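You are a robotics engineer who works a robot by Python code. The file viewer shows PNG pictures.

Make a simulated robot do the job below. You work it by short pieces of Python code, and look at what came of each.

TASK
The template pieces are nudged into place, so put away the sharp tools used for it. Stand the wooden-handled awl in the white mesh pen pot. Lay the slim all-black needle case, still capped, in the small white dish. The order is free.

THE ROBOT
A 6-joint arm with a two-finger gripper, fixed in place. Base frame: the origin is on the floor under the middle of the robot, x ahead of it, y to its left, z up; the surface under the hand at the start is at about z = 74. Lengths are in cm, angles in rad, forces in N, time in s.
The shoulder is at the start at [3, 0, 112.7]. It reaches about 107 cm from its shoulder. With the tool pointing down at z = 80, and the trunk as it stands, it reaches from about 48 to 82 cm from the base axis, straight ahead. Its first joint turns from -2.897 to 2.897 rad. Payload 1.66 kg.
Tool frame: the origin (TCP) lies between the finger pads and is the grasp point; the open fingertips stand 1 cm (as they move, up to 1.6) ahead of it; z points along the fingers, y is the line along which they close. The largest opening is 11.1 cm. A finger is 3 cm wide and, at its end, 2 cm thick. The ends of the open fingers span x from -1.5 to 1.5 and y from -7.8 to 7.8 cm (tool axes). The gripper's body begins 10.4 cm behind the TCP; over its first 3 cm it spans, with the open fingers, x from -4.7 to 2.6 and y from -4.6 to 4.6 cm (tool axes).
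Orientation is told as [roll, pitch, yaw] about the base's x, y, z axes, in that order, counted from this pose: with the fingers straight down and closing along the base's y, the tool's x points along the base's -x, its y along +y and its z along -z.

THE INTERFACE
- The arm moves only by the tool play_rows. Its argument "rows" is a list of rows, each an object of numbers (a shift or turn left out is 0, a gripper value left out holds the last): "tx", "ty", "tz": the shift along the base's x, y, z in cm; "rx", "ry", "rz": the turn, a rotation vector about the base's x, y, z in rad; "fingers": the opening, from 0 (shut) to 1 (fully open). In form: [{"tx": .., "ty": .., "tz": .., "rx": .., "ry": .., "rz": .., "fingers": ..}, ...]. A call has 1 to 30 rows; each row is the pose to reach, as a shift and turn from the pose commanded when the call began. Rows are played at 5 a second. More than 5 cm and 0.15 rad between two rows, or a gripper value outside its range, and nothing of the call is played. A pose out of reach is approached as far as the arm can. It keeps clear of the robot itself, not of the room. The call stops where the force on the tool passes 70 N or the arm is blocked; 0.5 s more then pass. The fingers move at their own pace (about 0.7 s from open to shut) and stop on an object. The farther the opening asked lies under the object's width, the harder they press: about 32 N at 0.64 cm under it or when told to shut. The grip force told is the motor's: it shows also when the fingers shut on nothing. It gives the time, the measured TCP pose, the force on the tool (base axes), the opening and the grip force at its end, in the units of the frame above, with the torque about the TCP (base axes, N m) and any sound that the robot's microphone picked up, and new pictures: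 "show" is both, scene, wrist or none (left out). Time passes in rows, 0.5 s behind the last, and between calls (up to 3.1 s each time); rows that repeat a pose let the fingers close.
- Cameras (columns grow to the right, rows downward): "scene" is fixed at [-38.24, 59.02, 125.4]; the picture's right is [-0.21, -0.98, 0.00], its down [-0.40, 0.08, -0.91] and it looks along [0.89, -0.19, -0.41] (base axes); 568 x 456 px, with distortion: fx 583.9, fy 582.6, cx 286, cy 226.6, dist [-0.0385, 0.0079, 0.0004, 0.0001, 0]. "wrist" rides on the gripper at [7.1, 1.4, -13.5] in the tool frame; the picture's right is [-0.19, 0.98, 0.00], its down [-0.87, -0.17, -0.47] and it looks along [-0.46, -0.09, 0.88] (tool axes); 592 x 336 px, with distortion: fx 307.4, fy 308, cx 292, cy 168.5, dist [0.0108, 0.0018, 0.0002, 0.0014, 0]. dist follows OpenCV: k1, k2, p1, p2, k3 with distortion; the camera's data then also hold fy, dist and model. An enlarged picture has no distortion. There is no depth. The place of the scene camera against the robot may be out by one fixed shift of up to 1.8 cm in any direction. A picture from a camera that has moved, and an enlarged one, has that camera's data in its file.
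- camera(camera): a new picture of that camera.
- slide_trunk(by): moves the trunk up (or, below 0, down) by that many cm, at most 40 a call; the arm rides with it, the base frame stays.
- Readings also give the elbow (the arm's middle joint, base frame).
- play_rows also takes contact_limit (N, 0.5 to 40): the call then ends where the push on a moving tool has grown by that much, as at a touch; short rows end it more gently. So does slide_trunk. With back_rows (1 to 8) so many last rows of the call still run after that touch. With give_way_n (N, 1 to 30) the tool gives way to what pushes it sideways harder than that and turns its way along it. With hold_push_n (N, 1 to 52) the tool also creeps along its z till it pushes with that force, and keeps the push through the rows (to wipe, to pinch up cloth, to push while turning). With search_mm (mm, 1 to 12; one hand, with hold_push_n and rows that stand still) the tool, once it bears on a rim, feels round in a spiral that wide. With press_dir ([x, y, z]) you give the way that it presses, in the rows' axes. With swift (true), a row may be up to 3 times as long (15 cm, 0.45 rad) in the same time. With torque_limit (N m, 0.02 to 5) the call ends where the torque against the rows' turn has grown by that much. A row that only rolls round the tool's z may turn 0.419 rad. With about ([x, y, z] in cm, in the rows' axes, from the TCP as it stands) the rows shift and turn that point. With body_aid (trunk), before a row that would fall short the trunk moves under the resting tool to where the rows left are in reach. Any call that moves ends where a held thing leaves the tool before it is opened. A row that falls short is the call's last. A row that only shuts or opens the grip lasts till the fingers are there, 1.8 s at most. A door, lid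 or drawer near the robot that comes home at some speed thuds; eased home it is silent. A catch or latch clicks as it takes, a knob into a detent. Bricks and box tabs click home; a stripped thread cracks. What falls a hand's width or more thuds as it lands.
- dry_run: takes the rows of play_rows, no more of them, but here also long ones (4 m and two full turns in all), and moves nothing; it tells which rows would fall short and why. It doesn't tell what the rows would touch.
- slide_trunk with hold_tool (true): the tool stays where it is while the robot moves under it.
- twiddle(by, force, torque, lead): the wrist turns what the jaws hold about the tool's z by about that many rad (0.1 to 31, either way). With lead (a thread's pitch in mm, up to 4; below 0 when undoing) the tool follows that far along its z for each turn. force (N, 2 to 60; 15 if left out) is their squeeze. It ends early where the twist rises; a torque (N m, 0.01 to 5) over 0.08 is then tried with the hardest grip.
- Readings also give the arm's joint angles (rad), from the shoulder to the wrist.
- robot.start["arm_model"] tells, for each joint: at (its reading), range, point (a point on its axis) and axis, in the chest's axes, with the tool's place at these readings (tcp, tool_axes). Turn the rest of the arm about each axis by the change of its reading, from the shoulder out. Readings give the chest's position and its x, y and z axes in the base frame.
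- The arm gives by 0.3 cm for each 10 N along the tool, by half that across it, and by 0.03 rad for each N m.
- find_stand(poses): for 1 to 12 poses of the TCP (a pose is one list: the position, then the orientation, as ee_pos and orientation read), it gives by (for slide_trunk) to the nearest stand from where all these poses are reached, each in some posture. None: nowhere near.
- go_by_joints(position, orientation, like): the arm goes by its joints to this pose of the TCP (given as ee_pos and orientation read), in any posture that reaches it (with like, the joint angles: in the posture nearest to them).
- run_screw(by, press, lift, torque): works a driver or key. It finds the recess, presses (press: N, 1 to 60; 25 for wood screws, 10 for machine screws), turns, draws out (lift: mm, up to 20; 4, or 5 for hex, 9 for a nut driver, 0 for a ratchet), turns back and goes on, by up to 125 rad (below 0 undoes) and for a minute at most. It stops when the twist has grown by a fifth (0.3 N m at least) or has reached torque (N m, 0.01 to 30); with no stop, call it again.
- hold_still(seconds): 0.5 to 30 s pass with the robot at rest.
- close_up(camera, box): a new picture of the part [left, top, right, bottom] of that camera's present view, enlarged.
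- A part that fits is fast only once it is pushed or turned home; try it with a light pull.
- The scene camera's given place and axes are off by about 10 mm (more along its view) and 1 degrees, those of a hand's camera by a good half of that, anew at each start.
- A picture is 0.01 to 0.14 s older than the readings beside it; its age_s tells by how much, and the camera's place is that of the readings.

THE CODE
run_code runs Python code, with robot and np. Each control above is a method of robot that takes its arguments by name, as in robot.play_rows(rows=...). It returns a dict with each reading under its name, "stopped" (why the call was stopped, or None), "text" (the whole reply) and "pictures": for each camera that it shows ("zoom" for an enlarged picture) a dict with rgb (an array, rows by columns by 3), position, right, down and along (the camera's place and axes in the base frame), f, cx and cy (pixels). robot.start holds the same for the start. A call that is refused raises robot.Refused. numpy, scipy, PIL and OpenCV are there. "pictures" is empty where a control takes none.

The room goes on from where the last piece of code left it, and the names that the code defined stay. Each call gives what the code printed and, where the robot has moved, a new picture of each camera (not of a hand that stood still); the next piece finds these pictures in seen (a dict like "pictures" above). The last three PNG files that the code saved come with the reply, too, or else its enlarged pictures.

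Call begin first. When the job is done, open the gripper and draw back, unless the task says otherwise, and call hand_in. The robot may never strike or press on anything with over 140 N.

Request:
begin()

```text
The code runs in /workdir/runs/start0.
time: 0.0
ee_pos: [20.36, 29.3, 111.88]
orientation: [0.001, 0.0, 0.0]
ft_force: [-0.7, -0.1, -0.2]
moment: [-0.01, 0.03, -0.03]
finger_gap: 11.04
gripper_force: 0.0
joint angles: [-1.037, -0.223, 0.0, 1.936, 0.0, 1.571, 1.038]
elbow: [-0.84, -7.12, 149.28]
trunk travel left (down, up): [-12.5, 46.5]
chest position: [0.01, 0.1, 112.85]
chest axes: [[1.0, -0.0002, 0.0], [0.0002, 1.0, 0.0], [0.0, 0.0, 1.0]]
at 0 s; pictures: scene, wrist
```

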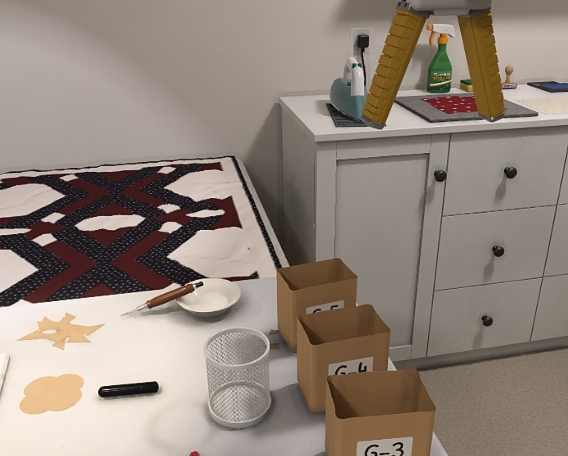

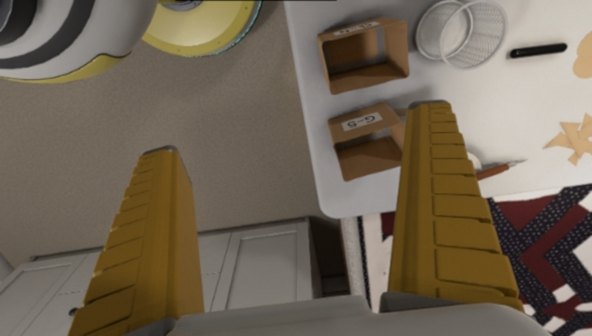

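```python
print(robot.start.keys())
for k,v in robot.start.items():
    if k!='pictures': print(k, v)
for c,p in robot.start['pictures'].items():
    print(c,{k:v for k,v in p.items() if k!='rgb'})
r=robot.close_up(camera='scene', box=[0,250,290,456])
r=robot.close_up(camera='scene', box=[105,260,255,340])
r=robot.close_up(camera='wrist', box=[400,0,592,200])
```

```text
dict_keys(['stopped', 'text', 'time', 'ee_pos', 'orientation', 'ft_force', 'moment', 'finger_gap', 'gripper_force', 'joint angles', 'elbow', 'trunk travel left (down, up)', 'chest position', 'chest axes', 'pictures', 'arm_model'])
stopped None
text time: 0.0
ee_pos: [20.36, 29.3, 111.88]
orientation: [0.001, 0.0, 0.0]
ft_force: [-0.7, -0.1, -0.2]
moment: [-0.01, 0.03, -0.03]
finger_gap: 11.04
gripper_force: 0.0
joint angles: [-1.037, -0.223, 0.0, 1.936, 0.0, 1.571, 1.038]
elbow: [-0.84, -7.12, 149.28]
trunk travel left (down, up): [-12.5, 46.5]
chest position: [0.01, 0.1, 112.85]
chest axes: [[1.0, -0.0002, 0.0], [0.0002, 1.0, 0.0], [0.0, 0.0, 1.0]]
time 0.0
ee_pos [20.36, 29.3, 111.88]
orientation [0.001, 0.0, 0.0]
ft_force [-0.7, -0.1, -0.2]
moment [-0.01, 0.03, -0.03]
finger_gap 11.04
gripper_force 0.0
joint angles [-1.037, -0.223, 0.0, 1.936, 0.0, 1.571, 1.038]
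elbow [-0.84, -7.12, 149.28]
trunk travel left (down, up) [-12.5, 46.5]
chest position [0.01, 0.1, 112.85]
chest axes [[1.0, -0.0002, 0.0], [0.0002, 1.0, 0.0], [0.0, 0.0, 1.0]]
arm_model {'at': [-1.03742, -0.22288, 0.0, 1.93522, 0.0, 1.5708, 1.0376], 'range': [[-2.86234, 2.86234], [-0.90757, 1.46608], [0.0, 0.0], [0.48869, 2.9147], [-2.86234, 2.86234], [-2.00713, 2.00713], [-3.00197, 3.00197]], 'point': [[3.0, 0.0, -16.75], [3.0, 0.0, 0.0], [1.74, -2.14, 10.95], [-1.21, -7.13, 36.51], [15.21, 20.68, 24.19], [20.29, 29.29, 24.19], [20.29, 29.29, 17.69]], 'axis': [[0.0, 0.0, -1.0], [0.0, 0.0, 0.0], [0.0, 0.0, 0.0], [0.0, 0.0, 0.0], [0.5084, 0.8611, 0.0], [-0.8611, 0.5084, 0.0], [0.0001, 0.0, -1.0]], 'slides': [False, False, False, False, False, False, False], 'tcp': [20.3, 29.29, -0.79], 'tool_axes': [[-1.0, 0.0002, -0.0001], [0.0002, 1.0, 0.0], [0.0001, 0.0, -1.0]]}
scene {'position': array([-38.24,  59.02, 125.4 ]), 'right': array([-0.2074, -0.9783,  0.    ]), 'down': array([-0.3976,  0.0843, -0.9137]), 'along': array([ 0.8938, -0.1895, -0.4064]), 'f': 583.9, 'cx': 286.0, 'cy': 226.6, 'fy': 582.6, 'dist': array([-0.0385,  0.0079,  0.0004,  0.0001,  0.    ]), 'model': 'radial', 'age_s': 0.108}
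wrist {'position': array([ 13.14,  30.73, 125.37]), 'right': array([0.1897, 0.9818, 0.    ]), 'down': array([ 0.8662, -0.1674,  0.4708]), 'along': array([ 0.4622, -0.0893, -0.8822]), 'f': 307.4, 'cx': 292.0, 'cy': 168.5, 'fy': 308.0, 'dist': array([0.0108, 0.0018, 0.0002, 0.0014, 0.    ]), 'model': 'radial', 'age_s': 0.048}
at 0 s; pictures: 002_zoom.png, 003_zoom.png, 004_zoom.png
```

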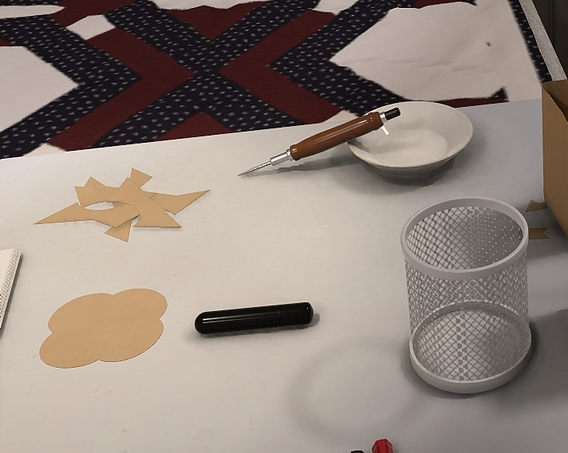

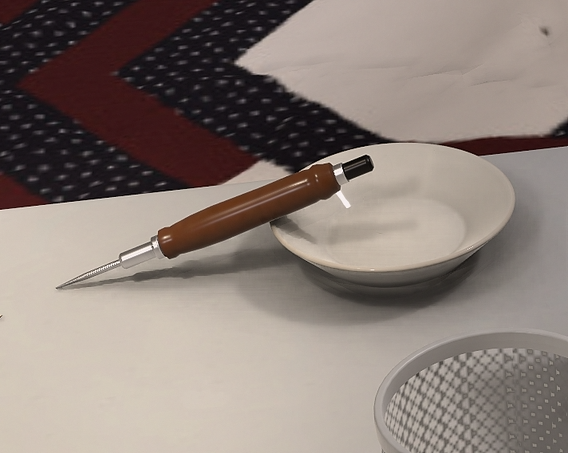

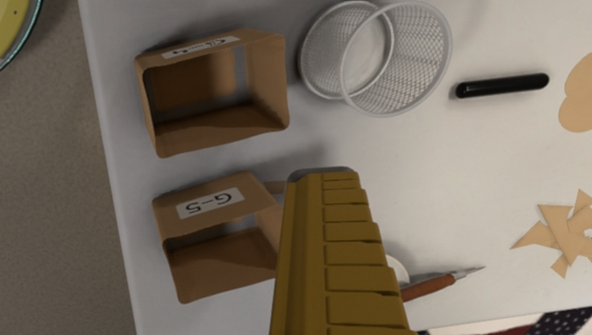

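```python
import cv2
from PIL import Image, ImageDraw
from scipy.spatial.transform import Rotation as Rot
np.set_printoptions(precision=3, suppress=True)
def ray(p,u,v):
    f=p['f']; fy=p.get('fy',f)
    if p.get('dist') is not None:
        K=np.array([[f,0,p['cx']],[0,fy,p['cy']],[0,0,1.]])
        x,y=cv2.undistortPoints(np.array([[[u,v]]],float),K,np.array(p['dist']))[0,0]
    else:
        x,y=(u-p['cx'])/f,(v-p['cy'])/fy
    d=np.array(p['along'])+x*np.array(p['right'])+y*np.array(p['down'])
    return np.array(p['position'],float),d/np.linalg.norm(d)
def onz(p,u,v,z):
    o,d=ray(p,u,v); return o+d*(z-o[2])/d[2]
def proj(p,X):
    X=np.atleast_2d(X)-p['position']
    c=np.stack([X@p['right'],X@p['down'],X@p['along']],1)
    f=p['f']; fy=p.get('fy',f)
    K=np.array([[f,0,p['cx']],[0,fy,p['cy']],[0,0,1.]])
    dist=np.array(p['dist']) if p.get('dist') is not None else np.zeros(5)
    return cv2.projectPoints(c.astype(float),np.zeros(3),np.zeros(3),K,dist)[0][:,0]
def tri(obs):
    A=np.zeros((3,3));b=np.zeros(3);rs=[]
    for p,u,v in obs:
        o,d=ray(p,u,v);M=np.eye(3)-np.outer(d,d);A+=M;b+=M@o;rs.append((o,d))
    X=np.linalg.solve(A,b)
    return X,[round(float(np.linalg.norm(np.cross(X-o,d))),2) for o,d in rs]
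S0=robot.start['pictures']['scene'];W0=robot.start['pictures']['wrist']
print('tip',tri([(S0,120.5,316),(W0,526,160)]))
print('case L',tri([(S0,99,392),(W0,567,46)]))
print('case R',tri([(S0,159,386),(W0,510,54)]))
for n,(u,v,z) in dict(tip=(120.5,316,74),end=(202,284,78),dish=(208,297,77),caseL=(99,392,75),caseR=(159,386,75),potb=(240,405,74),pott=(237,346,84),b5=(316,272,86),b4=(343,322,86),b3=(380,390,86)).items():
    print(n,onz(S0,u,v,z))
print(robot.dry_run(rows=[dict(tx=0,ty=25,tz=0)])['text'])
```

```text
tip (array([46.94 , 68.807, 73.215]), [0.09, 0.09])
case L (array([26.85 , 70.694, 74.334]), [0.24, 0.24])
case R (array([26.509, 62.758, 74.151]), [0.06, 0.06])
tip [45.522 68.59  74.   ]
end [46.196 55.174 78.   ]
dish [43.541 54.483 77.   ]
caseL [25.72  70.349 75.   ]
caseR [25.376 62.654 75.   ]
potb [20.706 52.569 74.   ]
pott [19.585 52.75  84.   ]
b5 [32.056 39.782 86.   ]
b4 [19.023 39.802 86.   ]
b3 [ 6.195 39.792 86.   ]
would fall short: row 1 (row 1: the arm would meet the robot's body; short by 3.1 cm and 0.0 rad; the last pose is in reach with the trunk moved by 10.0 cm; with body_aid the robot looks for a place from which the rows are in reach)
at 0 s; pictures: scene, wrist
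```

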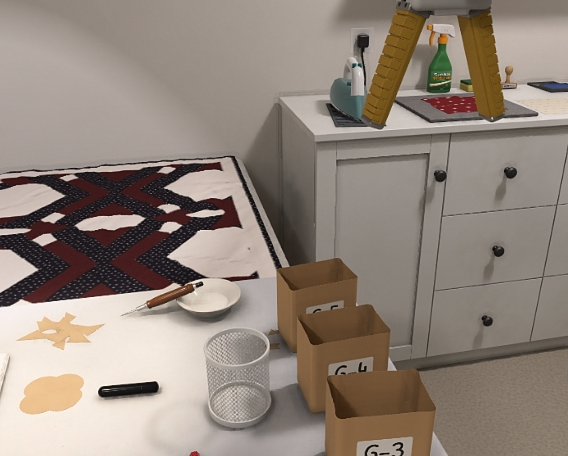

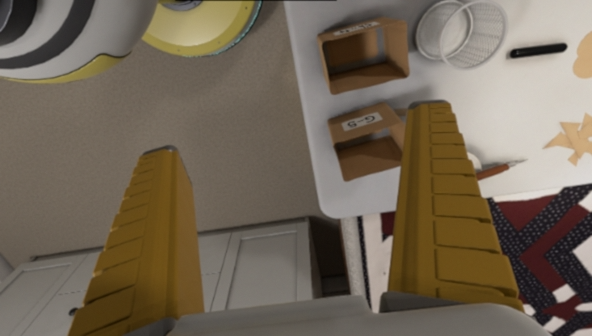

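```python
R0=np.diag([-1.,1,-1])
def Rof(o): return Rot.from_euler('xyz',o).as_matrix()@R0
def oof(R): return Rot.from_matrix(R@R0.T).as_euler('xyz')
def Rz(a): return Rot.from_euler('z',a,degrees=True).as_matrix()
def Rx(a): return Rot.from_euler('x',a,degrees=True).as_matrix()
def Ry(a): return Rot.from_euler('y',a,degrees=True).as_matrix()
cmdP=np.array(robot.start['ee_pos'],float); cmdR=Rof(robot.start['orientation'])
def row(P,R,P0=None,Rr=None):
    P0=cmdP if P0 is None else P0; Rr=cmdR if Rr is None else Rr
    d=np.array(P)-P0; rv=Rot.from_matrix(R@Rr.T).as_rotvec()
    return dict(tx=float(d[0]),ty=float(d[1]),tz=float(d[2]),rx=float(rv[0]),ry=float(rv[1]),rz=float(rv[2]))
def fs(lst):
    return robot.find_stand(poses=[list(map(float,P))+list(map(float,oof(R))) for P,R in lst])['text']
for nm,l in dict(
 surv=[([30,55,100],Rz(60)@R0),([42,55,95],Rz(60)@R0),([26,66,95],Rz(90)@R0)],
 case=[([26,66,75],Rz(90)@R0),([44,54,77],Rz(90)@R0)],
 awlA=[([46,59,77],Rx(40)@Rz(90)@R0)],
 awlB=[([46,59,77],Rx(40)@Rz(-90)@R0)],
 awlC=[([46,59,77],Rz(90)@R0)],
 potB=[([21,53,86],Rx(-34)@Rz(-90)@R0)],
 potA=[([21,53,86],Rx(-34)@Rz(90)@R0)],
 ).items():
    print(nm,fs(l))
print(robot.dry_run(rows=[row([30,45,108],Rz(60)@R0),row([30,55,100],Rz(60)@R0)])['text'])
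```

```text
surv by: 0.0
case by: -10.0
awlA by: 0.0
awlB by: 0.0
awlC by: -10.0
potB by: None
potA by: None
every row is in reach
at 0 s; pictures: scene, wrist
```

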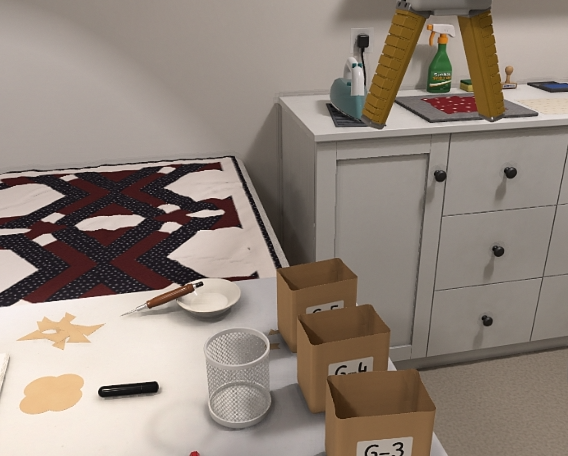

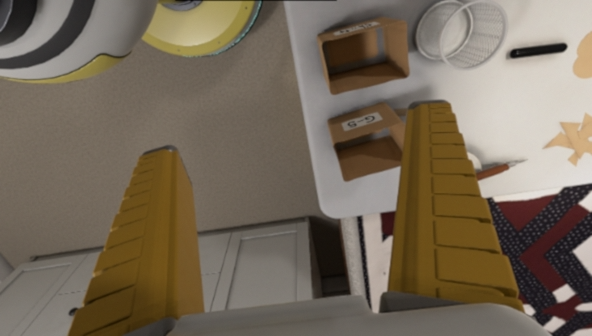

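```python
def state(r):
    return np.array(r['ee_pos'],float),Rof(r['orientation'])
def brief(r):
    print({k:r.get(k) for k in ['stopped','time','ee_pos','orientation','ft_force','moment','finger_gap','gripper_force','joint angles','elbow','trunk travel left (down, up)']})
    for l in r['text'].split('\n'):
        if 'sound' in l.lower() or 'short' in l.lower() or 'heard' in l.lower(): print('  !',l)
def interp(P0,Ra,P1,Rb,step=3.0,ang=0.1):
    rv=Rot.from_matrix(Rb@Ra.T).as_rotvec()
    n=max(1,int(np.ceil(max(np.linalg.norm(np.array(P1)-P0)/step,np.linalg.norm(rv)/ang))))
    return [(P0+(np.array(P1)-P0)*i/n,Rot.from_rotvec(rv*i/n).as_matrix()@Ra) for i in range(1,n+1)]
last=None
def go(P,R=None,step=3.0,ang=0.1,fingers=None,show='none',dry=False,quiet=False,**kw):
    global cmdP,cmdR,last
    R=cmdR if R is None else R
    pts=interp(cmdP,cmdR,np.array(P,float),R,step,ang)
    if dry:
        sub=pts[::max(1,int(np.ceil(len(pts)/28)))]+[pts[-1]]
        print(robot.dry_run(rows=[row(p,r) for p,r in sub])['text']); return
    while pts:
        ch,pts=pts[:29],pts[29:]
        rows=[row(p,r) for p,r in ch]
        if fingers is not None:
            for w in rows: w['fingers']=float(fingers)
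        a=dict(rows=rows,**kw)
        if not pts and show!='none': a['show']=show
        r=robot.play_rows(**a); last=r
        if r['stopped'] or 'short' in r['text']:
            cmdP,cmdR=state(r); print(r['text']); return r
        cmdP,cmdR=ch[-1]
    if not quiet: brief(r)
    return r
r=go([30,45,108],Rz(60)@R0)
r=go([30,55,100],Rz(60)@R0,show='both')
print(r['text'])
W1=r['pictures']['wrist']
```

```text
{'stopped': None, 'time': 2.7, 'ee_pos': [30.06, 45.06, 108.02], 'orientation': [0.003, 0.002, 1.049], 'ft_force': [0.3, 0.5, 0.7], 'moment': [0.02, 0.0, -0.02], 'finger_gap': 11.04, 'gripper_force': 0.2, 'joint angles': [-1.03, 0.316, 0.0, 2.03, 0.003, 1.573, -0.019], 'elbow': [8.7, 9.88, 148.58], 'trunk travel left (down, up)': [-12.5, 46.5]}
{'stopped': None, 'time': 4.2, 'ee_pos': [29.7, 55.01, 100.0], 'orientation': [0.002, 0.001, 1.047], 'ft_force': [-0.4, -0.7, 0.6], 'moment': [0.04, -0.02, -0.01], 'finger_gap': 11.04, 'gripper_force': 0.3, 'joint angles': [-1.117, 0.625, 0.0, 2.124, 0.002, 1.573, 0.07], 'elbow': [12.71, 19.39, 143.09], 'trunk travel left (down, up)': [-12.5, 46.5]}
time: 4.2
ee_pos: [29.7, 55.01, 100.0]
orientation: [0.002, 0.001, 1.047]
ft_force: [-0.4, -0.7, 0.6]
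moment: [0.04, -0.02, -0.01]
finger_gap: 11.04
gripper_force: 0.3
joint angles: [-1.117, 0.625, 0.0, 2.124, 0.002, 1.573, 0.07]
elbow: [12.71, 19.39, 143.09]
joints allow a turn about the tool's z of: [2.793, -2.967]
trunk travel left (down, up): [-12.5, 46.5]
chest position: [0.01, 0.07, 112.85]
chest axes: [[1.0, 0.0, 0.0], [0.0, 1.0, 0.0003], [0.0, -0.0003, 1.0]]
at 4 s; pictures: scene, wrist
```

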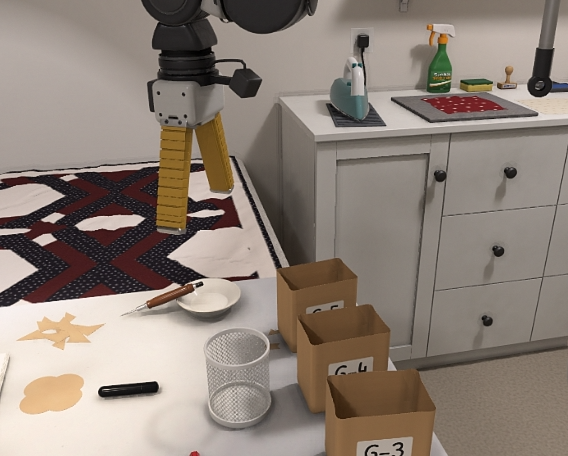

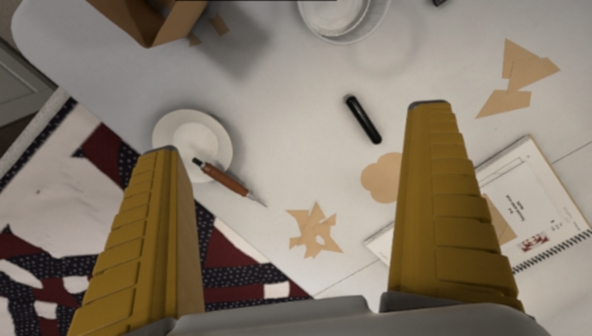

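```python
Z1a=robot.close_up(camera='wrist', box=[140,95,290,225])['pictures']['zoom']
r=go([17,50,102],Rz(75)@R0,show='both')
W2=r['pictures']['wrist']
Z2a=robot.close_up(camera='wrist', box=[200,0,480,160])['pictures']['zoom']
print({k:v for k,v in Z1a.items() if k!='rgb'},Z1a['rgb'].shape)
```

```text
time: 5.4
ee_pos: [19.85, 51.05, 101.57]
orientation: [-0.003, -0.006, 1.249]
ft_force: [0.4, -0.2, -0.1]
moment: [0.02, -0.02, -0.02]
finger_gap: 11.04
gripper_force: 0.1
joint angles: [-1.253, 0.431, 0.0, 2.197, -0.002, 1.566, 0.003]
elbow: [7.93, 14.92, 146.93]
out of reach, approached as far as the arm can: row 4 (row 4: the arm would meet the robot's body; short by 0.3 cm and 0.0 rad)
joints allow a turn about the tool's z of: [2.967, -2.967]
trunk travel left (down, up): [-12.5, 46.5]
chest position: [0.01, 0.11, 112.85]
chest axes: [[1.0, 0.0, 0.0], [0.0, 1.0, -0.0001], [0.0, 0.0001, 1.0]]
{'position': array([ 25.14,  49.57, 113.48]), 'right': array([-0.756,  0.655,  0.001]), 'down': array([0.578, 0.667, 0.471]), 'along': array([ 0.308,  0.357, -0.882]), 'f': 793.0, 'cx': 494.5, 'cy': 189.0, 'age_s': 0.047} (335, 592, 3)
at 5 s; pictures: scene, wrist, 019_zoom.png, 021_zoom.png
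```

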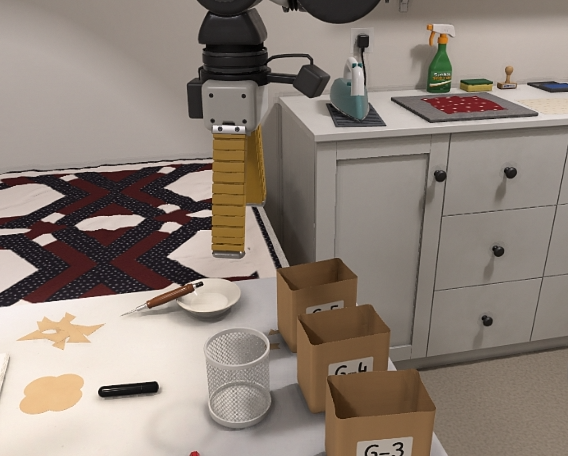

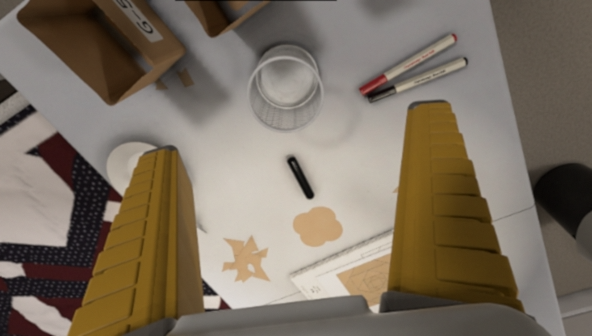

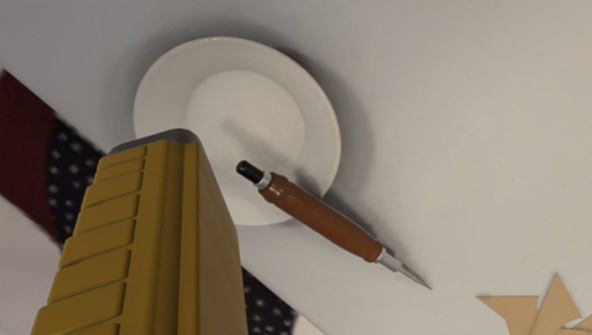

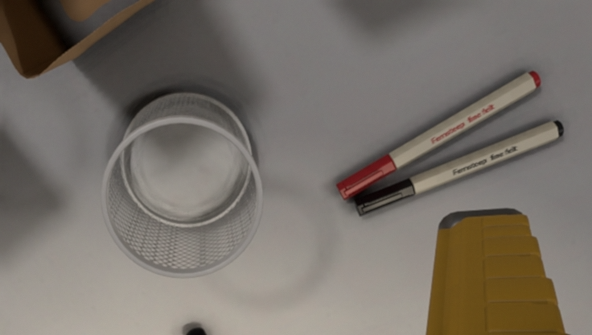

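```python
views={}
def snap(name,box=None):
    r=robot.camera(camera='wrist'); views[name]=r['pictures']['wrist']
    Image.fromarray(views[name]['rgb']).resize((1184,672),Image.BICUBIC).save(f'{name}.png')
    return views[name]
poses={}
r=go([40,54,95],Rz(60)@R0)
r=go([42,55,88],Rz(60)@R0); snap('a1'); poses['a1']=state(r)
r=go([40,62,88],Rz(0)@R0); snap('a2'); poses['a2']=state(r)
r=go([48,56,88],Rz(125)@R0); snap('a3'); poses['a3']=state(r)
```

```text
{'stopped': None, 'time': 7.4, 'ee_pos': [40.01, 53.98, 95.01], 'orientation': [0.002, 0.011, 1.051], 'ft_force': [0.3, -0.7, -0.9], 'moment': [0.0, 0.0, -0.05], 'finger_gap': 11.04, 'gripper_force': 0.0, 'joint angles': [-0.969, 0.799, 0.0, 2.15, 0.002, 1.581, -0.084], 'elbow': [18.51, 21.99, 138.96], 'trunk travel left (down, up)': [-12.5, 46.5]}
{'stopped': None, 'time': 8.5, 'ee_pos': [41.9, 54.96, 88.15], 'orientation': [-0.001, 0.007, 1.053], 'ft_force': [1.2, 0.3, -0.3], 'moment': [0.05, -0.05, -0.02], 'finger_gap': 11.04, 'gripper_force': 0.3, 'joint angles': [-0.955, 0.949, 0.0, 2.243, 0.0, 1.58, -0.098], 'elbow': [20.41, 24.71, 134.61], 'trunk travel left (down, up)': [-12.5, 46.5]}
{'stopped': None, 'time': 11.0, 'ee_pos': [39.92, 62.04, 88.03], 'orientation': [-0.001, 0.002, -0.002], 'ft_force': [0.4, 0.1, -0.1], 'moment': [-0.01, 0.02, 0.01], 'finger_gap': 11.04, 'gripper_force': 0.0, 'joint angles': [-1.033, 1.063, 0.0, 2.115, 0.003, 1.573, 1.033], 'elbow': [19.69, 28.13, 130.85], 'trunk travel left (down, up)': [-12.5, 46.5]}
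{'stopped': None, 'time': 15.8, 'ee_pos': [48.09, 56.04, 88.18], 'orientation': [0.001, 0.011, 2.187], 'ft_force': [-0.2, -0.3, -0.4], 'moment': [0.01, 0.01, 0.0], 'finger_gap': 11.04, 'gripper_force': 0.2, 'joint angles': [-0.895, 1.056, 0.0, 2.122, -0.009, 1.574, -1.292], 'elbow': [23.37, 25.61, 131.09], 'trunk travel left (down, up)': [-12.5, 46.5]}
at 16 s; pictures: scene, wrist, a1.png, a2.png, a3.png
```

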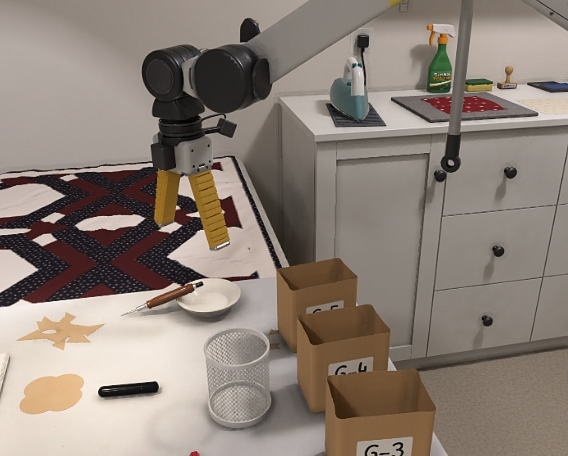

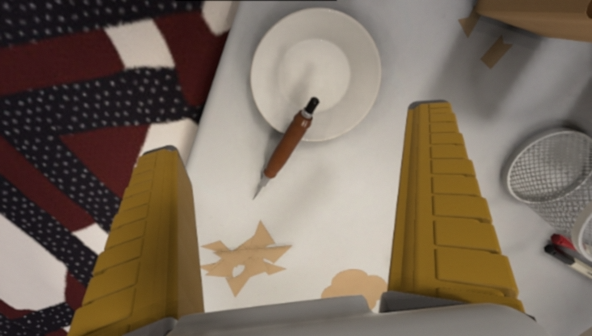

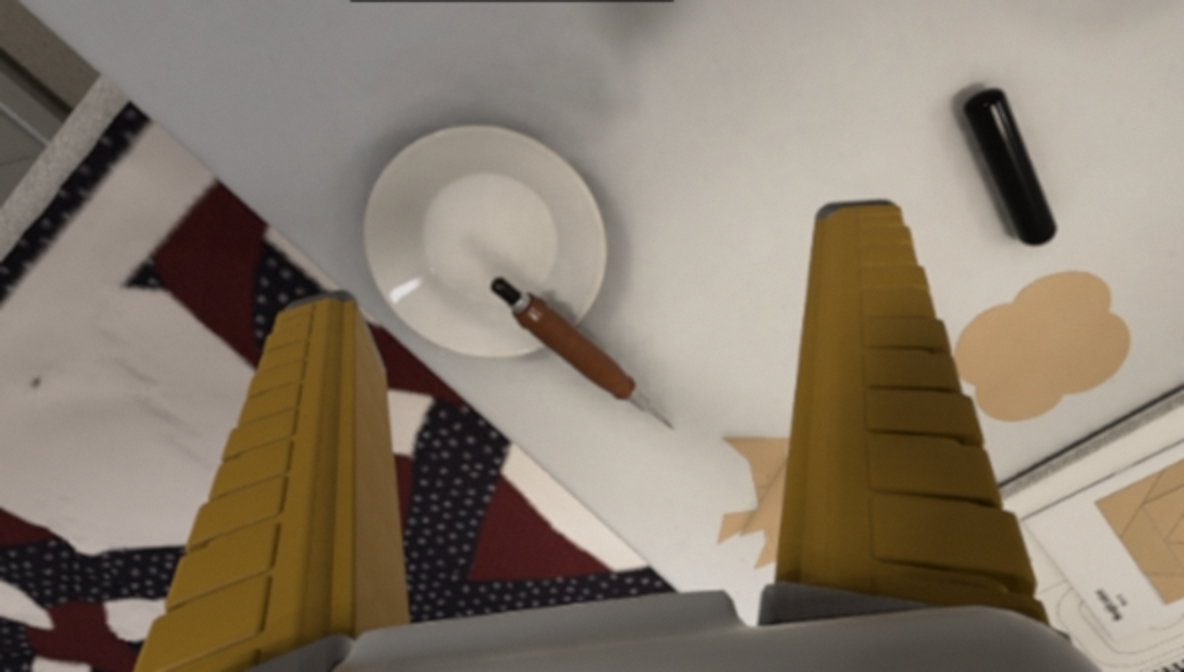

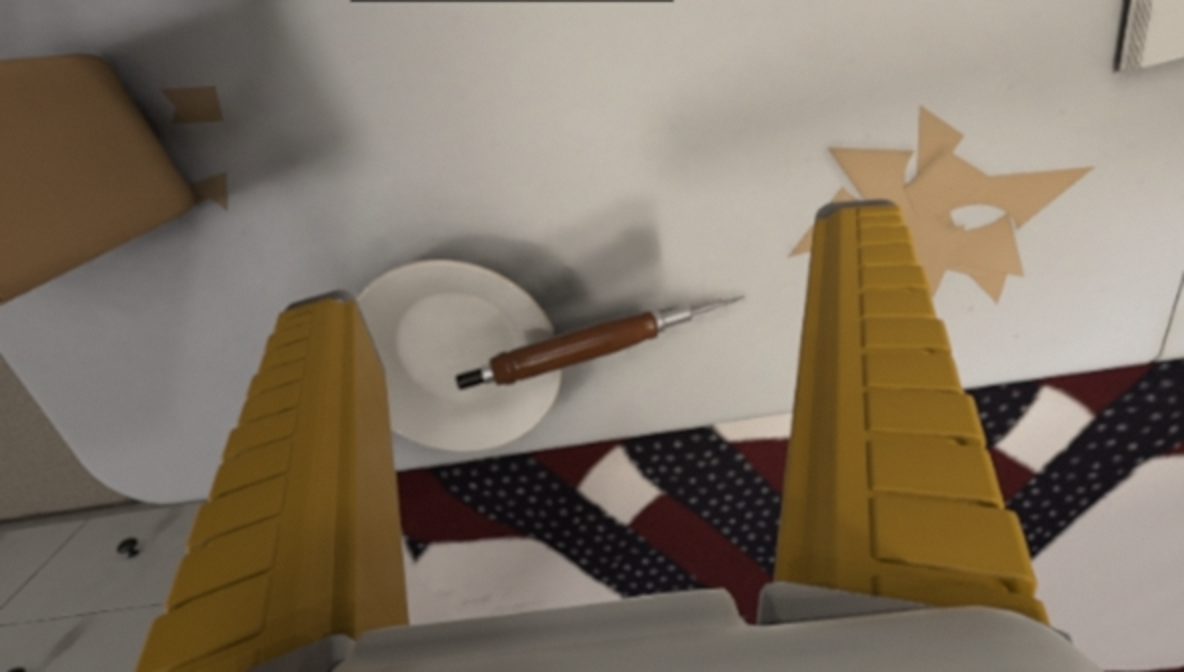

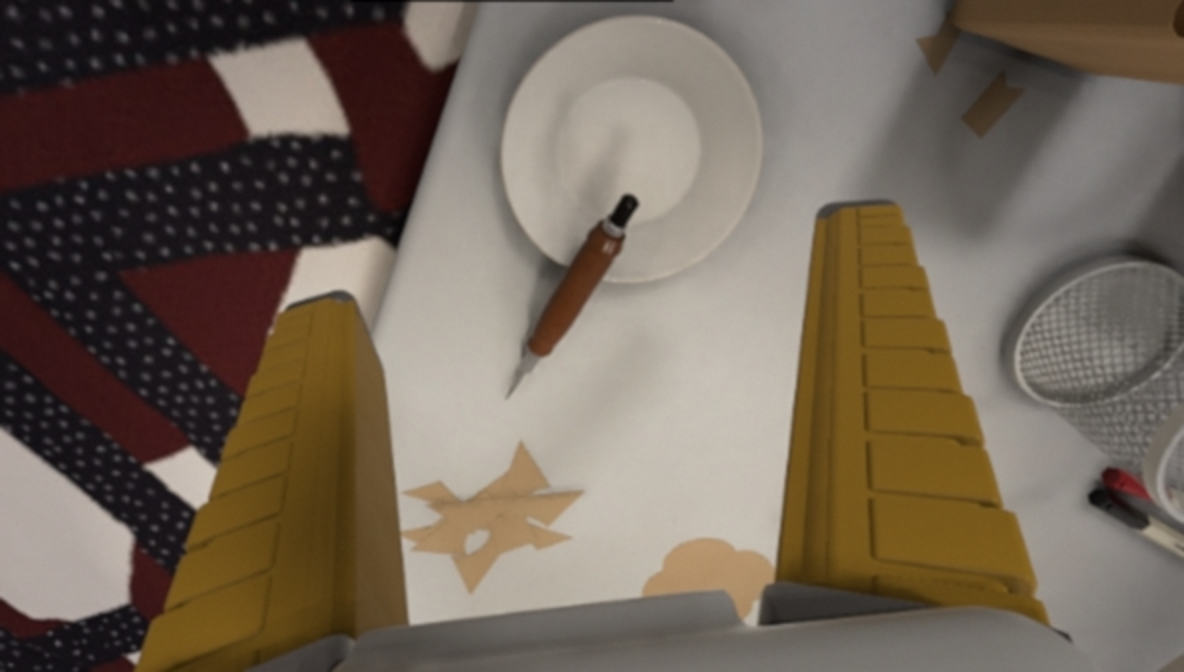

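```python
h=lambda U,V:((U+.5)/2-.5,(V+.5)/2-.5)
a1,a2,a3=views['a1'],views['a2'],views['a3']
pts=dict(
 tip=[(a1,*h(673,428)),(a2,*h(745,297)),(a3,*h(507,399)),(Z1a,432,290)],
 back=[(a1,*h(497,285)),(a2,*h(458,382)),(a3,*h(630,201)),(Z1a,241,167)],
 wf=[(a1,*h(628,391)),(a2,*h(655,322)),(a3,*h(538,351)),(Z1a,380,254)],
 ring=[(a1,*h(519,302)),(a2,*h(487,374)),(a3,*h(614,227)),(Z1a,264,181)],
 st1=[(a1,*h(723,437)),(a2,*h(830,148)),(a3,*h(521,441)),(Z1a,476,296)],
 st2=[(a1,*h(718,543)),(a2,*h(791,255)),(a3,*h(403,492))],
 sc1=[(a2,*h(221,121)),(a3,*h(981,138))],
 sc2=[(a2,*h(227,210)),(a3,*h(917,40))],
 sc3=[(a2,*h(227,173)),(a3,*h(936,75))],
)
for k,o in pts.items(): print(k,tri(o))
def crop(p,box,s,name):
    im=Image.fromarray(p['rgb']).crop(box); im=im.resize((im.width*s,im.height*s),Image.BICUBIC); im.save(name)
crop(a1,(170,50,400,290),4,'c1.png');crop(a2,(170,40,560,240),3,'c2.png');crop(a3,(190,0,400,305),3,'c3.png')
```

```text
tip (array([47.18 , 69.083, 72.31 ]), [0.11, 0.14, 0.23, 0.03])
back (array([46.681, 54.818, 77.263]), [0.12, 0.02, 0.08, 0.04])
wf (array([46.921, 64.4  , 74.031]), [0.15, 0.06, 0.1, 0.07])
ring (array([46.707, 56.16 , 76.825]), [0.1, 0.04, 0.09, 0.02])
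st1 (array([44.56 , 73.207, 70.075]), [1.32, 3.62, 0.41, 2.06])
st2 (array([47.858, 72.876, 75.894]), [1.54, 4.08, 2.95])
sc1 (array([33.817, 47.066, 73.903]), [0.33, 0.33])
sc2 (array([37.855, 44.701, 72.288]), [0.14, 0.14])
sc3 (array([36.204, 45.47 , 72.231]), [0.15, 0.15])
at 16 s; pictures: c1.png, c2.png, c3.png
```

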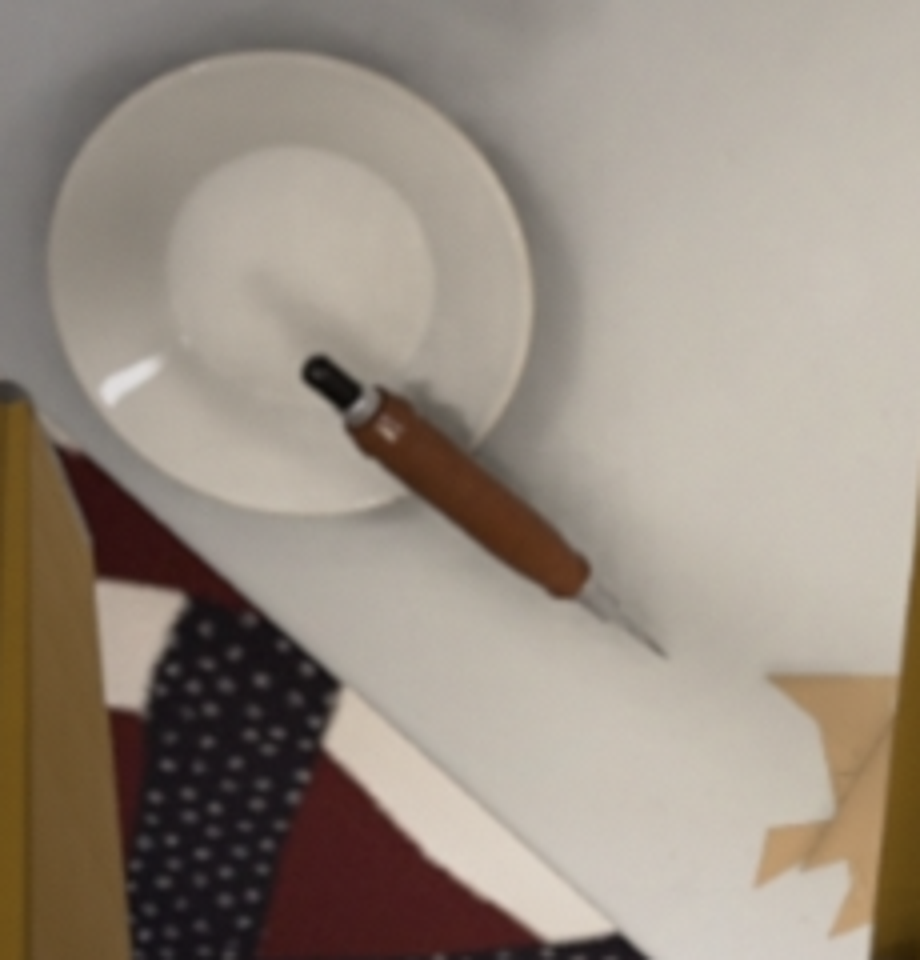

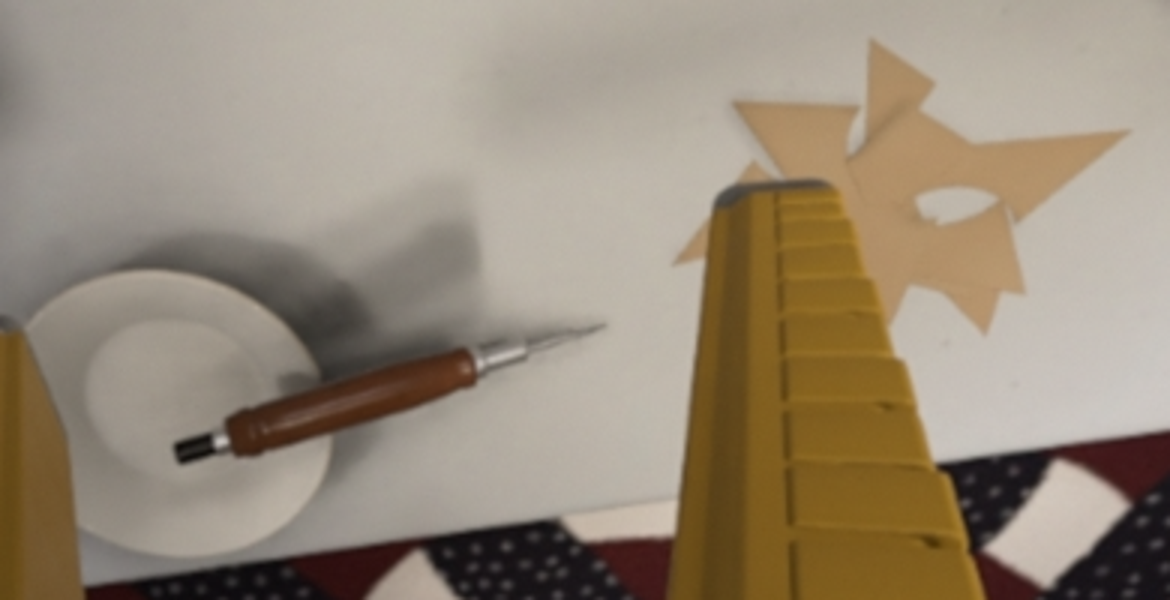

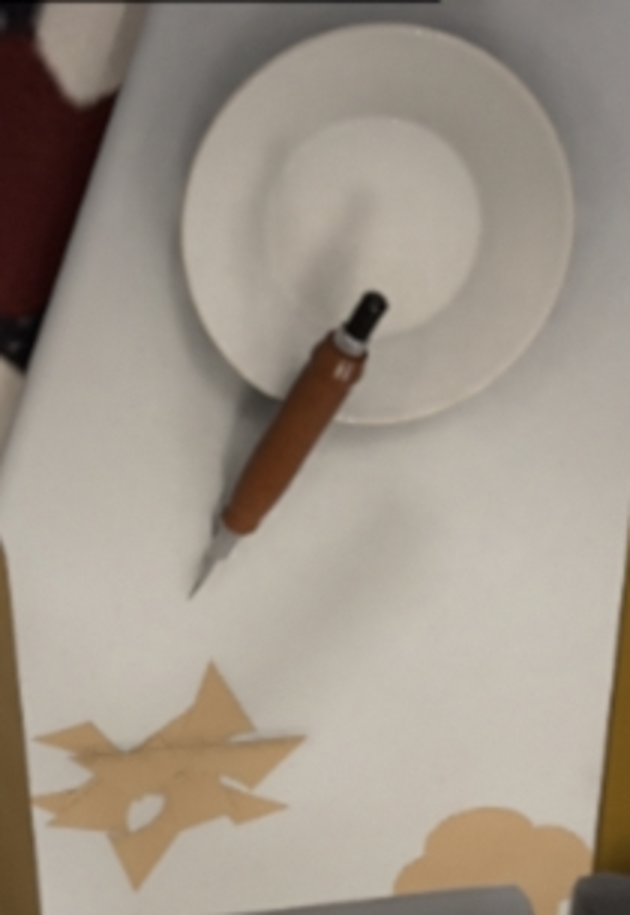

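```python
r=go([38,60,92],Rz(90)@R0)
r=go([27,62,92],Rz(90)@R0); snap('b1'); poses['b1']=state(r)
r=go([20,60,94],Rz(0)@R0); snap('b2'); poses['b2']=state(r)
r=go([30,60,94],Rz(150)@R0); snap('b3'); poses['b3']=state(r)
```

```text
{'stopped': None, 'time': 17.7, 'ee_pos': [37.86, 60.1, 92.05], 'orientation': [0.003, 0.006, 1.571], 'ft_force': [0.4, -0.2, 0.1], 'moment': [0.01, 0.02, 0.01], 'finger_gap': 11.04, 'gripper_force': 0.1, 'joint angles': [-1.045, 0.935, 0.0, 2.117, -0.003, 1.578, -0.525], 'elbow': [18.1, 25.92, 134.75], 'trunk travel left (down, up)': [-12.5, 46.5]}
{'stopped': None, 'time': 19.0, 'ee_pos': [27.2, 62.09, 91.91], 'orientation': [0.0, 0.008, 1.575], 'ft_force': [0.0, 0.0, -0.2], 'moment': [0.05, 0.0, -0.01], 'finger_gap': 11.04, 'gripper_force': 0.1, 'joint angles': [-1.201, 0.866, 0.0, 2.189, -0.003, 1.578, -0.374], 'elbow': [13.19, 26.52, 136.9], 'trunk travel left (down, up)': [-12.5, 46.5]}
{'stopped': None, 'time': 22.6, 'ee_pos': [20.08, 59.94, 94.12], 'orientation': [0.001, 0.006, -0.007], 'ft_force': [-0.2, -0.1, -0.2], 'moment': [-0.03, 0.0, 0.0], 'finger_gap': 11.04, 'gripper_force': 0.0, 'joint angles': [-1.293, 0.74, 0.0, 2.238, 0.005, 1.573, 1.297], 'elbow': [9.8, 24.12, 140.23], 'trunk travel left (down, up)': [-12.5, 46.5]}
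{'stopped': None, 'time': 28.4, 'ee_pos': [30.09, 60.06, 94.01], 'orientation': [0.007, 0.006, 2.621], 'ft_force': [0.1, 0.0, -0.5], 'moment': [0.01, 0.04, -0.01], 'finger_gap': 11.04, 'gripper_force': 0.0, 'joint angles': [-1.148, 0.82, 0.0, 2.161, -0.003, 1.58, -1.473], 'elbow': [14.22, 24.99, 138.25], 'trunk travel left (down, up)': [-12.5, 46.5]}
at 28 s; pictures: scene, wrist, b1.png, b2.png, b3.png
```

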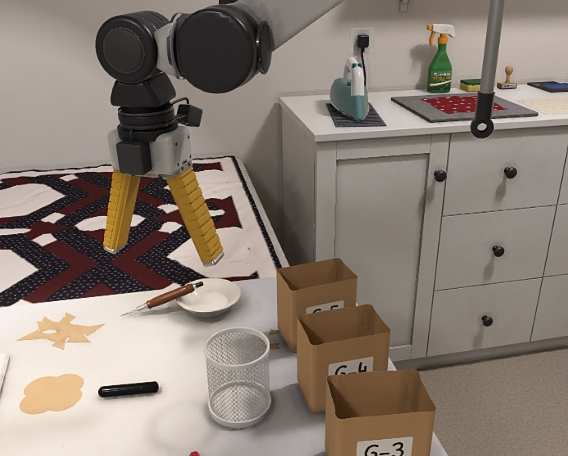

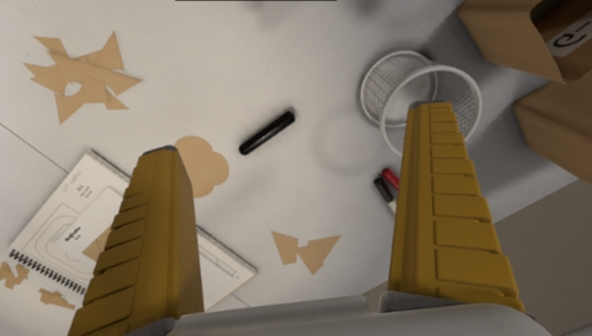

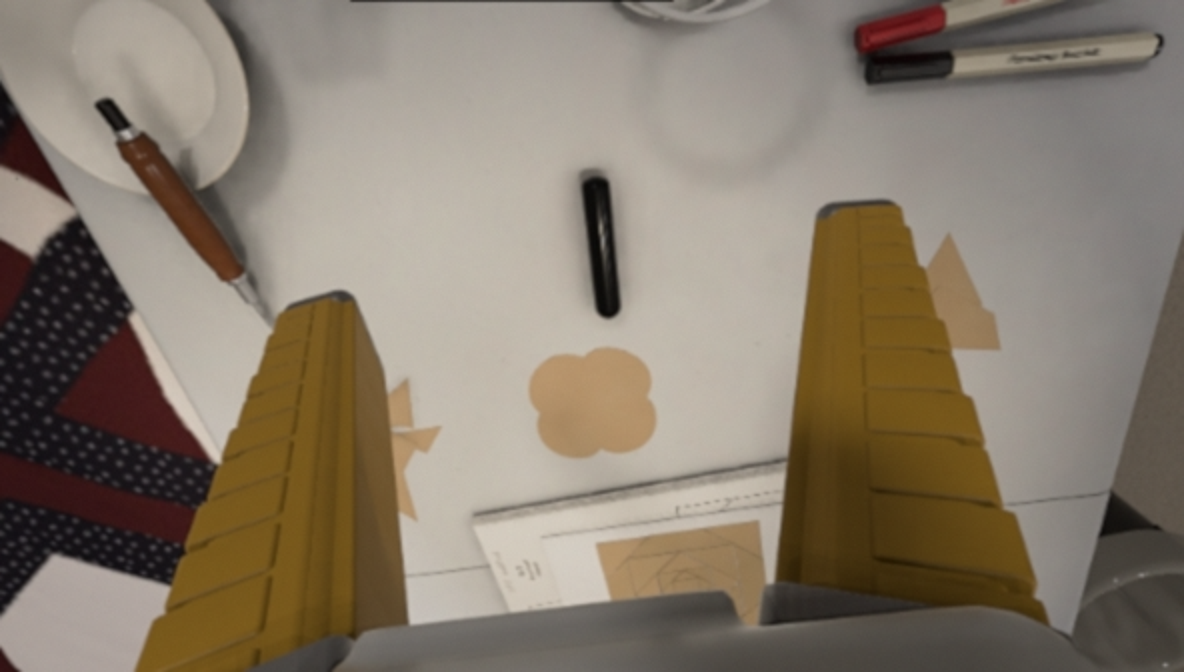

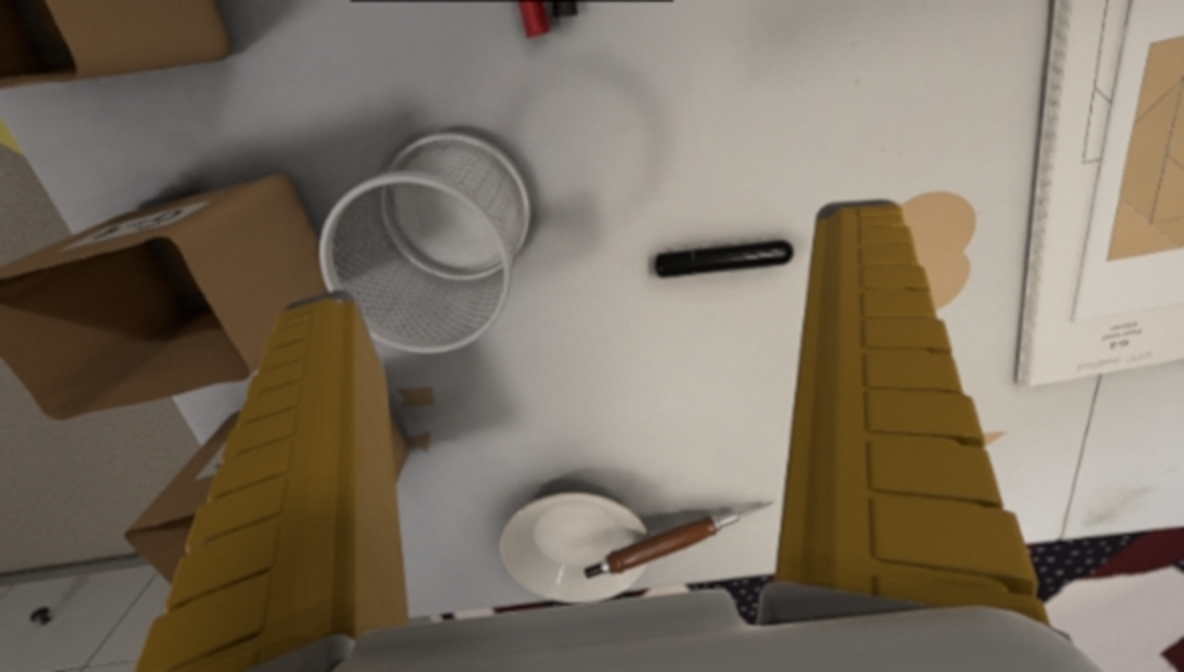

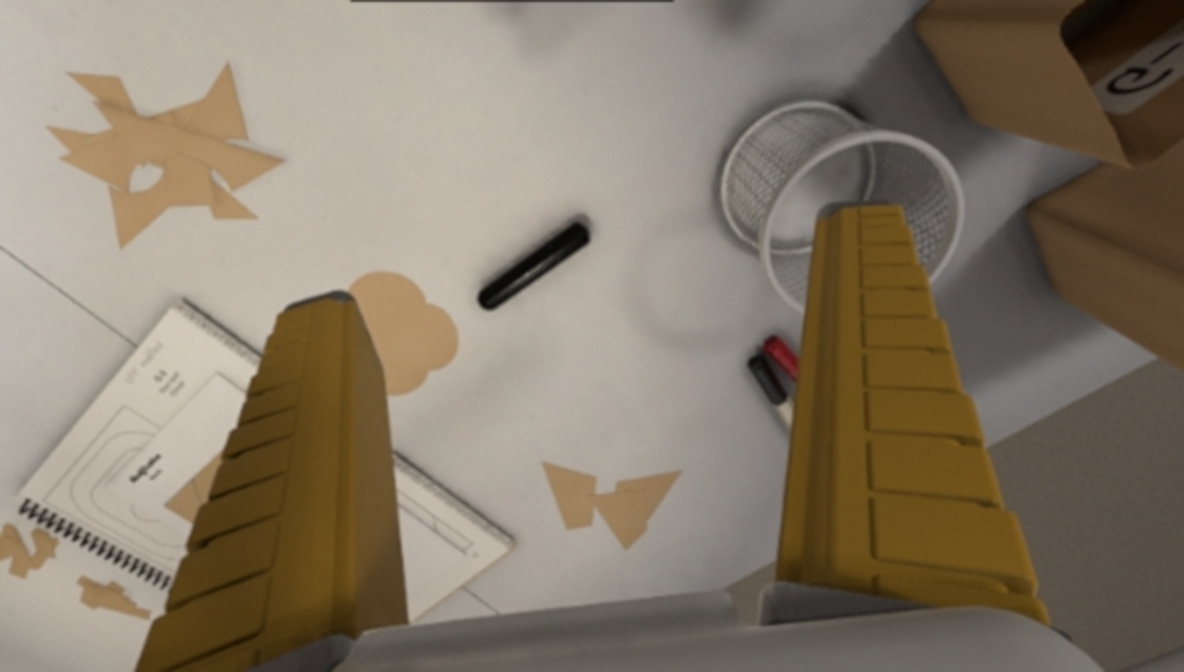

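```python
from scipy.optimize import least_squares
b1,b2,b3=views['b1'],views['b2'],views['b3']
pts=dict(
 tip=[(a1,*h(673,428)),(a2,*h(745,297)),(a3,*h(507,399)),(Z1a,432,290),(b2,*h(773,502))],
 back=[(a1,*h(497,285)),(a2,*h(458,382)),(a3,*h(630,201)),(Z1a,241,167),(b1,*h(105,104)),(b2,*h(587,573))],
 wf=[(a1,*h(628,391)),(a2,*h(655,322)),(a3,*h(538,351)),(Z1a,380,254),(b1,*h(235,277)),(b2,*h(713,524))],
 ring=[(a1,*h(519,302)),(a2,*h(487,374)),(a3,*h(614,227)),(Z1a,264,181),(b1,*h(126,134)),(b2,*h(604,568))],
 t1=[(a1,*h(723,437)),(a2,*h(790,256)),(a3,*h(521,440)),(Z1a,476,296),(b3,*h(228,62))],
 t2=[(a2,*h(829,148)),(a3,*h(585,491)),(b3,*h(286,160)),(b1,*h(409,377))],
 t3=[(a2,*h(921,105)),(a3,*h(572,538)),(b3,*h(258,218)),(b1,*h(442,426))],
 t4=[(a2,*h(1094,167)),(a3,*h(471,594)),(b3,*h(121,249)),(b1,*h(417,520))],
 t5=[(a1,*h(718,544)),(a3,*h(402,492)),(b3,*h(67,72))],
 t6=[(a2,*h(998,303)),(a3,*h(400,535)),(b3,*h(47,126))],
 t7=[(a2,*h(227,210)),(a3,*h(917,40)),(b2,*h(428,451))],
 t8=[(a2,*h(221,121)),(a3,*h(962,118)),(b2,*h(433,404))],
 t9=[(b1,*h(949,231)),(b3,*h(683,470)),(W1,506,38)],
 nb=[(b1,*h(473,520)),(b2,*h(1028,385)),(b3,*h(176,304)),(W1,364,242)],
)
def corr(p,x):
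    Rc=np.stack([p['right'],p['down'],p['along']],1)
    u,_,vt=np.linalg.svd(Rc);Rc=u@vt
    q=dict(p);q['position']=np.array(p['position'])+Rc@x[:3]
    Rn=Rc@Rot.from_rotvec(x[3:6]).as_matrix()
    q['right'],q['down'],q['along']=Rn[:,0],Rn[:,1],Rn[:,2]
    return q
names=list(pts)
X0=np.array([tri(pts[k])[0] for k in names])
def res(v):
    x=v[:6];X=v[7:].reshape(-1,3);o=[]
    for k,P in zip(names,X):
        for p,u,w in pts[k]:
            o+=list((proj(corr(p,x),P)[0]-[u,w])*307/p['f'])
        if k[0]=='t': o.append((P[2]-v[6])/0.08)
    o+=list(x[:3]/0.4)+list(x[3:]/0.007)
    return np.array(o)
s=least_squares(res,np.r_[np.zeros(6),72.5,X0.ravel()],loss='soft_l1')
xc=s.x[:6];print(xc,s.x[6],np.sqrt(np.mean(s.fun**2)))
print('sd',np.sqrt(np.diag(np.linalg.inv(s.jac.T@s.jac)))[:10])
PT=dict(zip(names,s.x[7:].reshape(-1,3)))
for k in names: print(k,PT[k],[np.round(proj(corr(p,xc),PT[k])[0]-[u,w],1).tolist() for p,u,w in pts[k]])
```

```text
[ 0.077  0.108 -0.023 -0.007 -0.005 -0.011] 73.03605199028421 0.6247722828391501
sd [0.093 0.203 0.36  0.002 0.002 0.002 0.422 0.081 0.08  0.426]
tip [47.143 68.91  73.052] [[-0.5, -0.3], [-0.2, -0.2], [-0.6, 0.7], [-0.5, -3.7], [0.7, -0.1]]
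back [46.759 54.908 77.894] [[-1.1, -0.7], [0.5, 0.4], [0.0, 0.5], [0.7, -2.6], [0.4, 0.4], [-0.2, 0.9]]
wf [46.918 64.259 74.818] [[-0.9, -0.8], [0.5, 0.5], [0.7, 0.2], [-2.2, -2.1], [0.8, 0.4], [1.1, 0.7]]
ring [46.779 56.202 77.533] [[-1.3, -0.1], [0.3, 0.3], [0.3, 0.5], [-1.4, -2.4], [0.5, 0.2], [0.5, 0.2]]
t1 [45.309 71.229 73.045] [[-0.7, -0.6], [0.1, -0.4], [-0.2, 1.0], [2.1, -2.0], [-0.4, -0.5]]
t2 [40.402 73.017 73.04 ] [[-0.6, -0.5], [-0.2, 0.2], [-0.5, -0.8], [0.6, 0.5]]
t3 [39.393 76.962 73.02 ] [[-0.0, 0.6], [0.5, 0.7], [-0.1, -0.5], [0.8, 0.1]]
t4 [43.507 84.692 73.027] [[-0.3, 0.1], [-0.0, 0.9], [-0.0, -0.8], [1.2, 0.5]]
t5 [50.343 78.032 73.026] [[-0.7, -0.8], [0.3, 1.3], [-0.4, -0.0]]
t6 [49.657 81.364 73.056] [[-0.3, -0.9], [-1.2, -0.1], [-0.0, 0.1]]
t7 [38.2   44.962 73.027] [[0.3, -0.4], [0.0, 0.0], [-0.5, 0.9]]
t8 [34.402 46.578 73.025] [[0.8, -0.2], [0.6, -0.1], [-0.2, 0.9]]
t9 [ 8.421 69.174 73.044] [[0.1, 0.6], [-0.1, -0.9], [0.1, -0.5]]
nb [39.381 84.955 73.538] [[0.8, 0.8], [-1.7, -0.2], [-0.2, -1.0], [1.0, 1.3]]
at 28 s; pictures: none, as the robot has not moved
```

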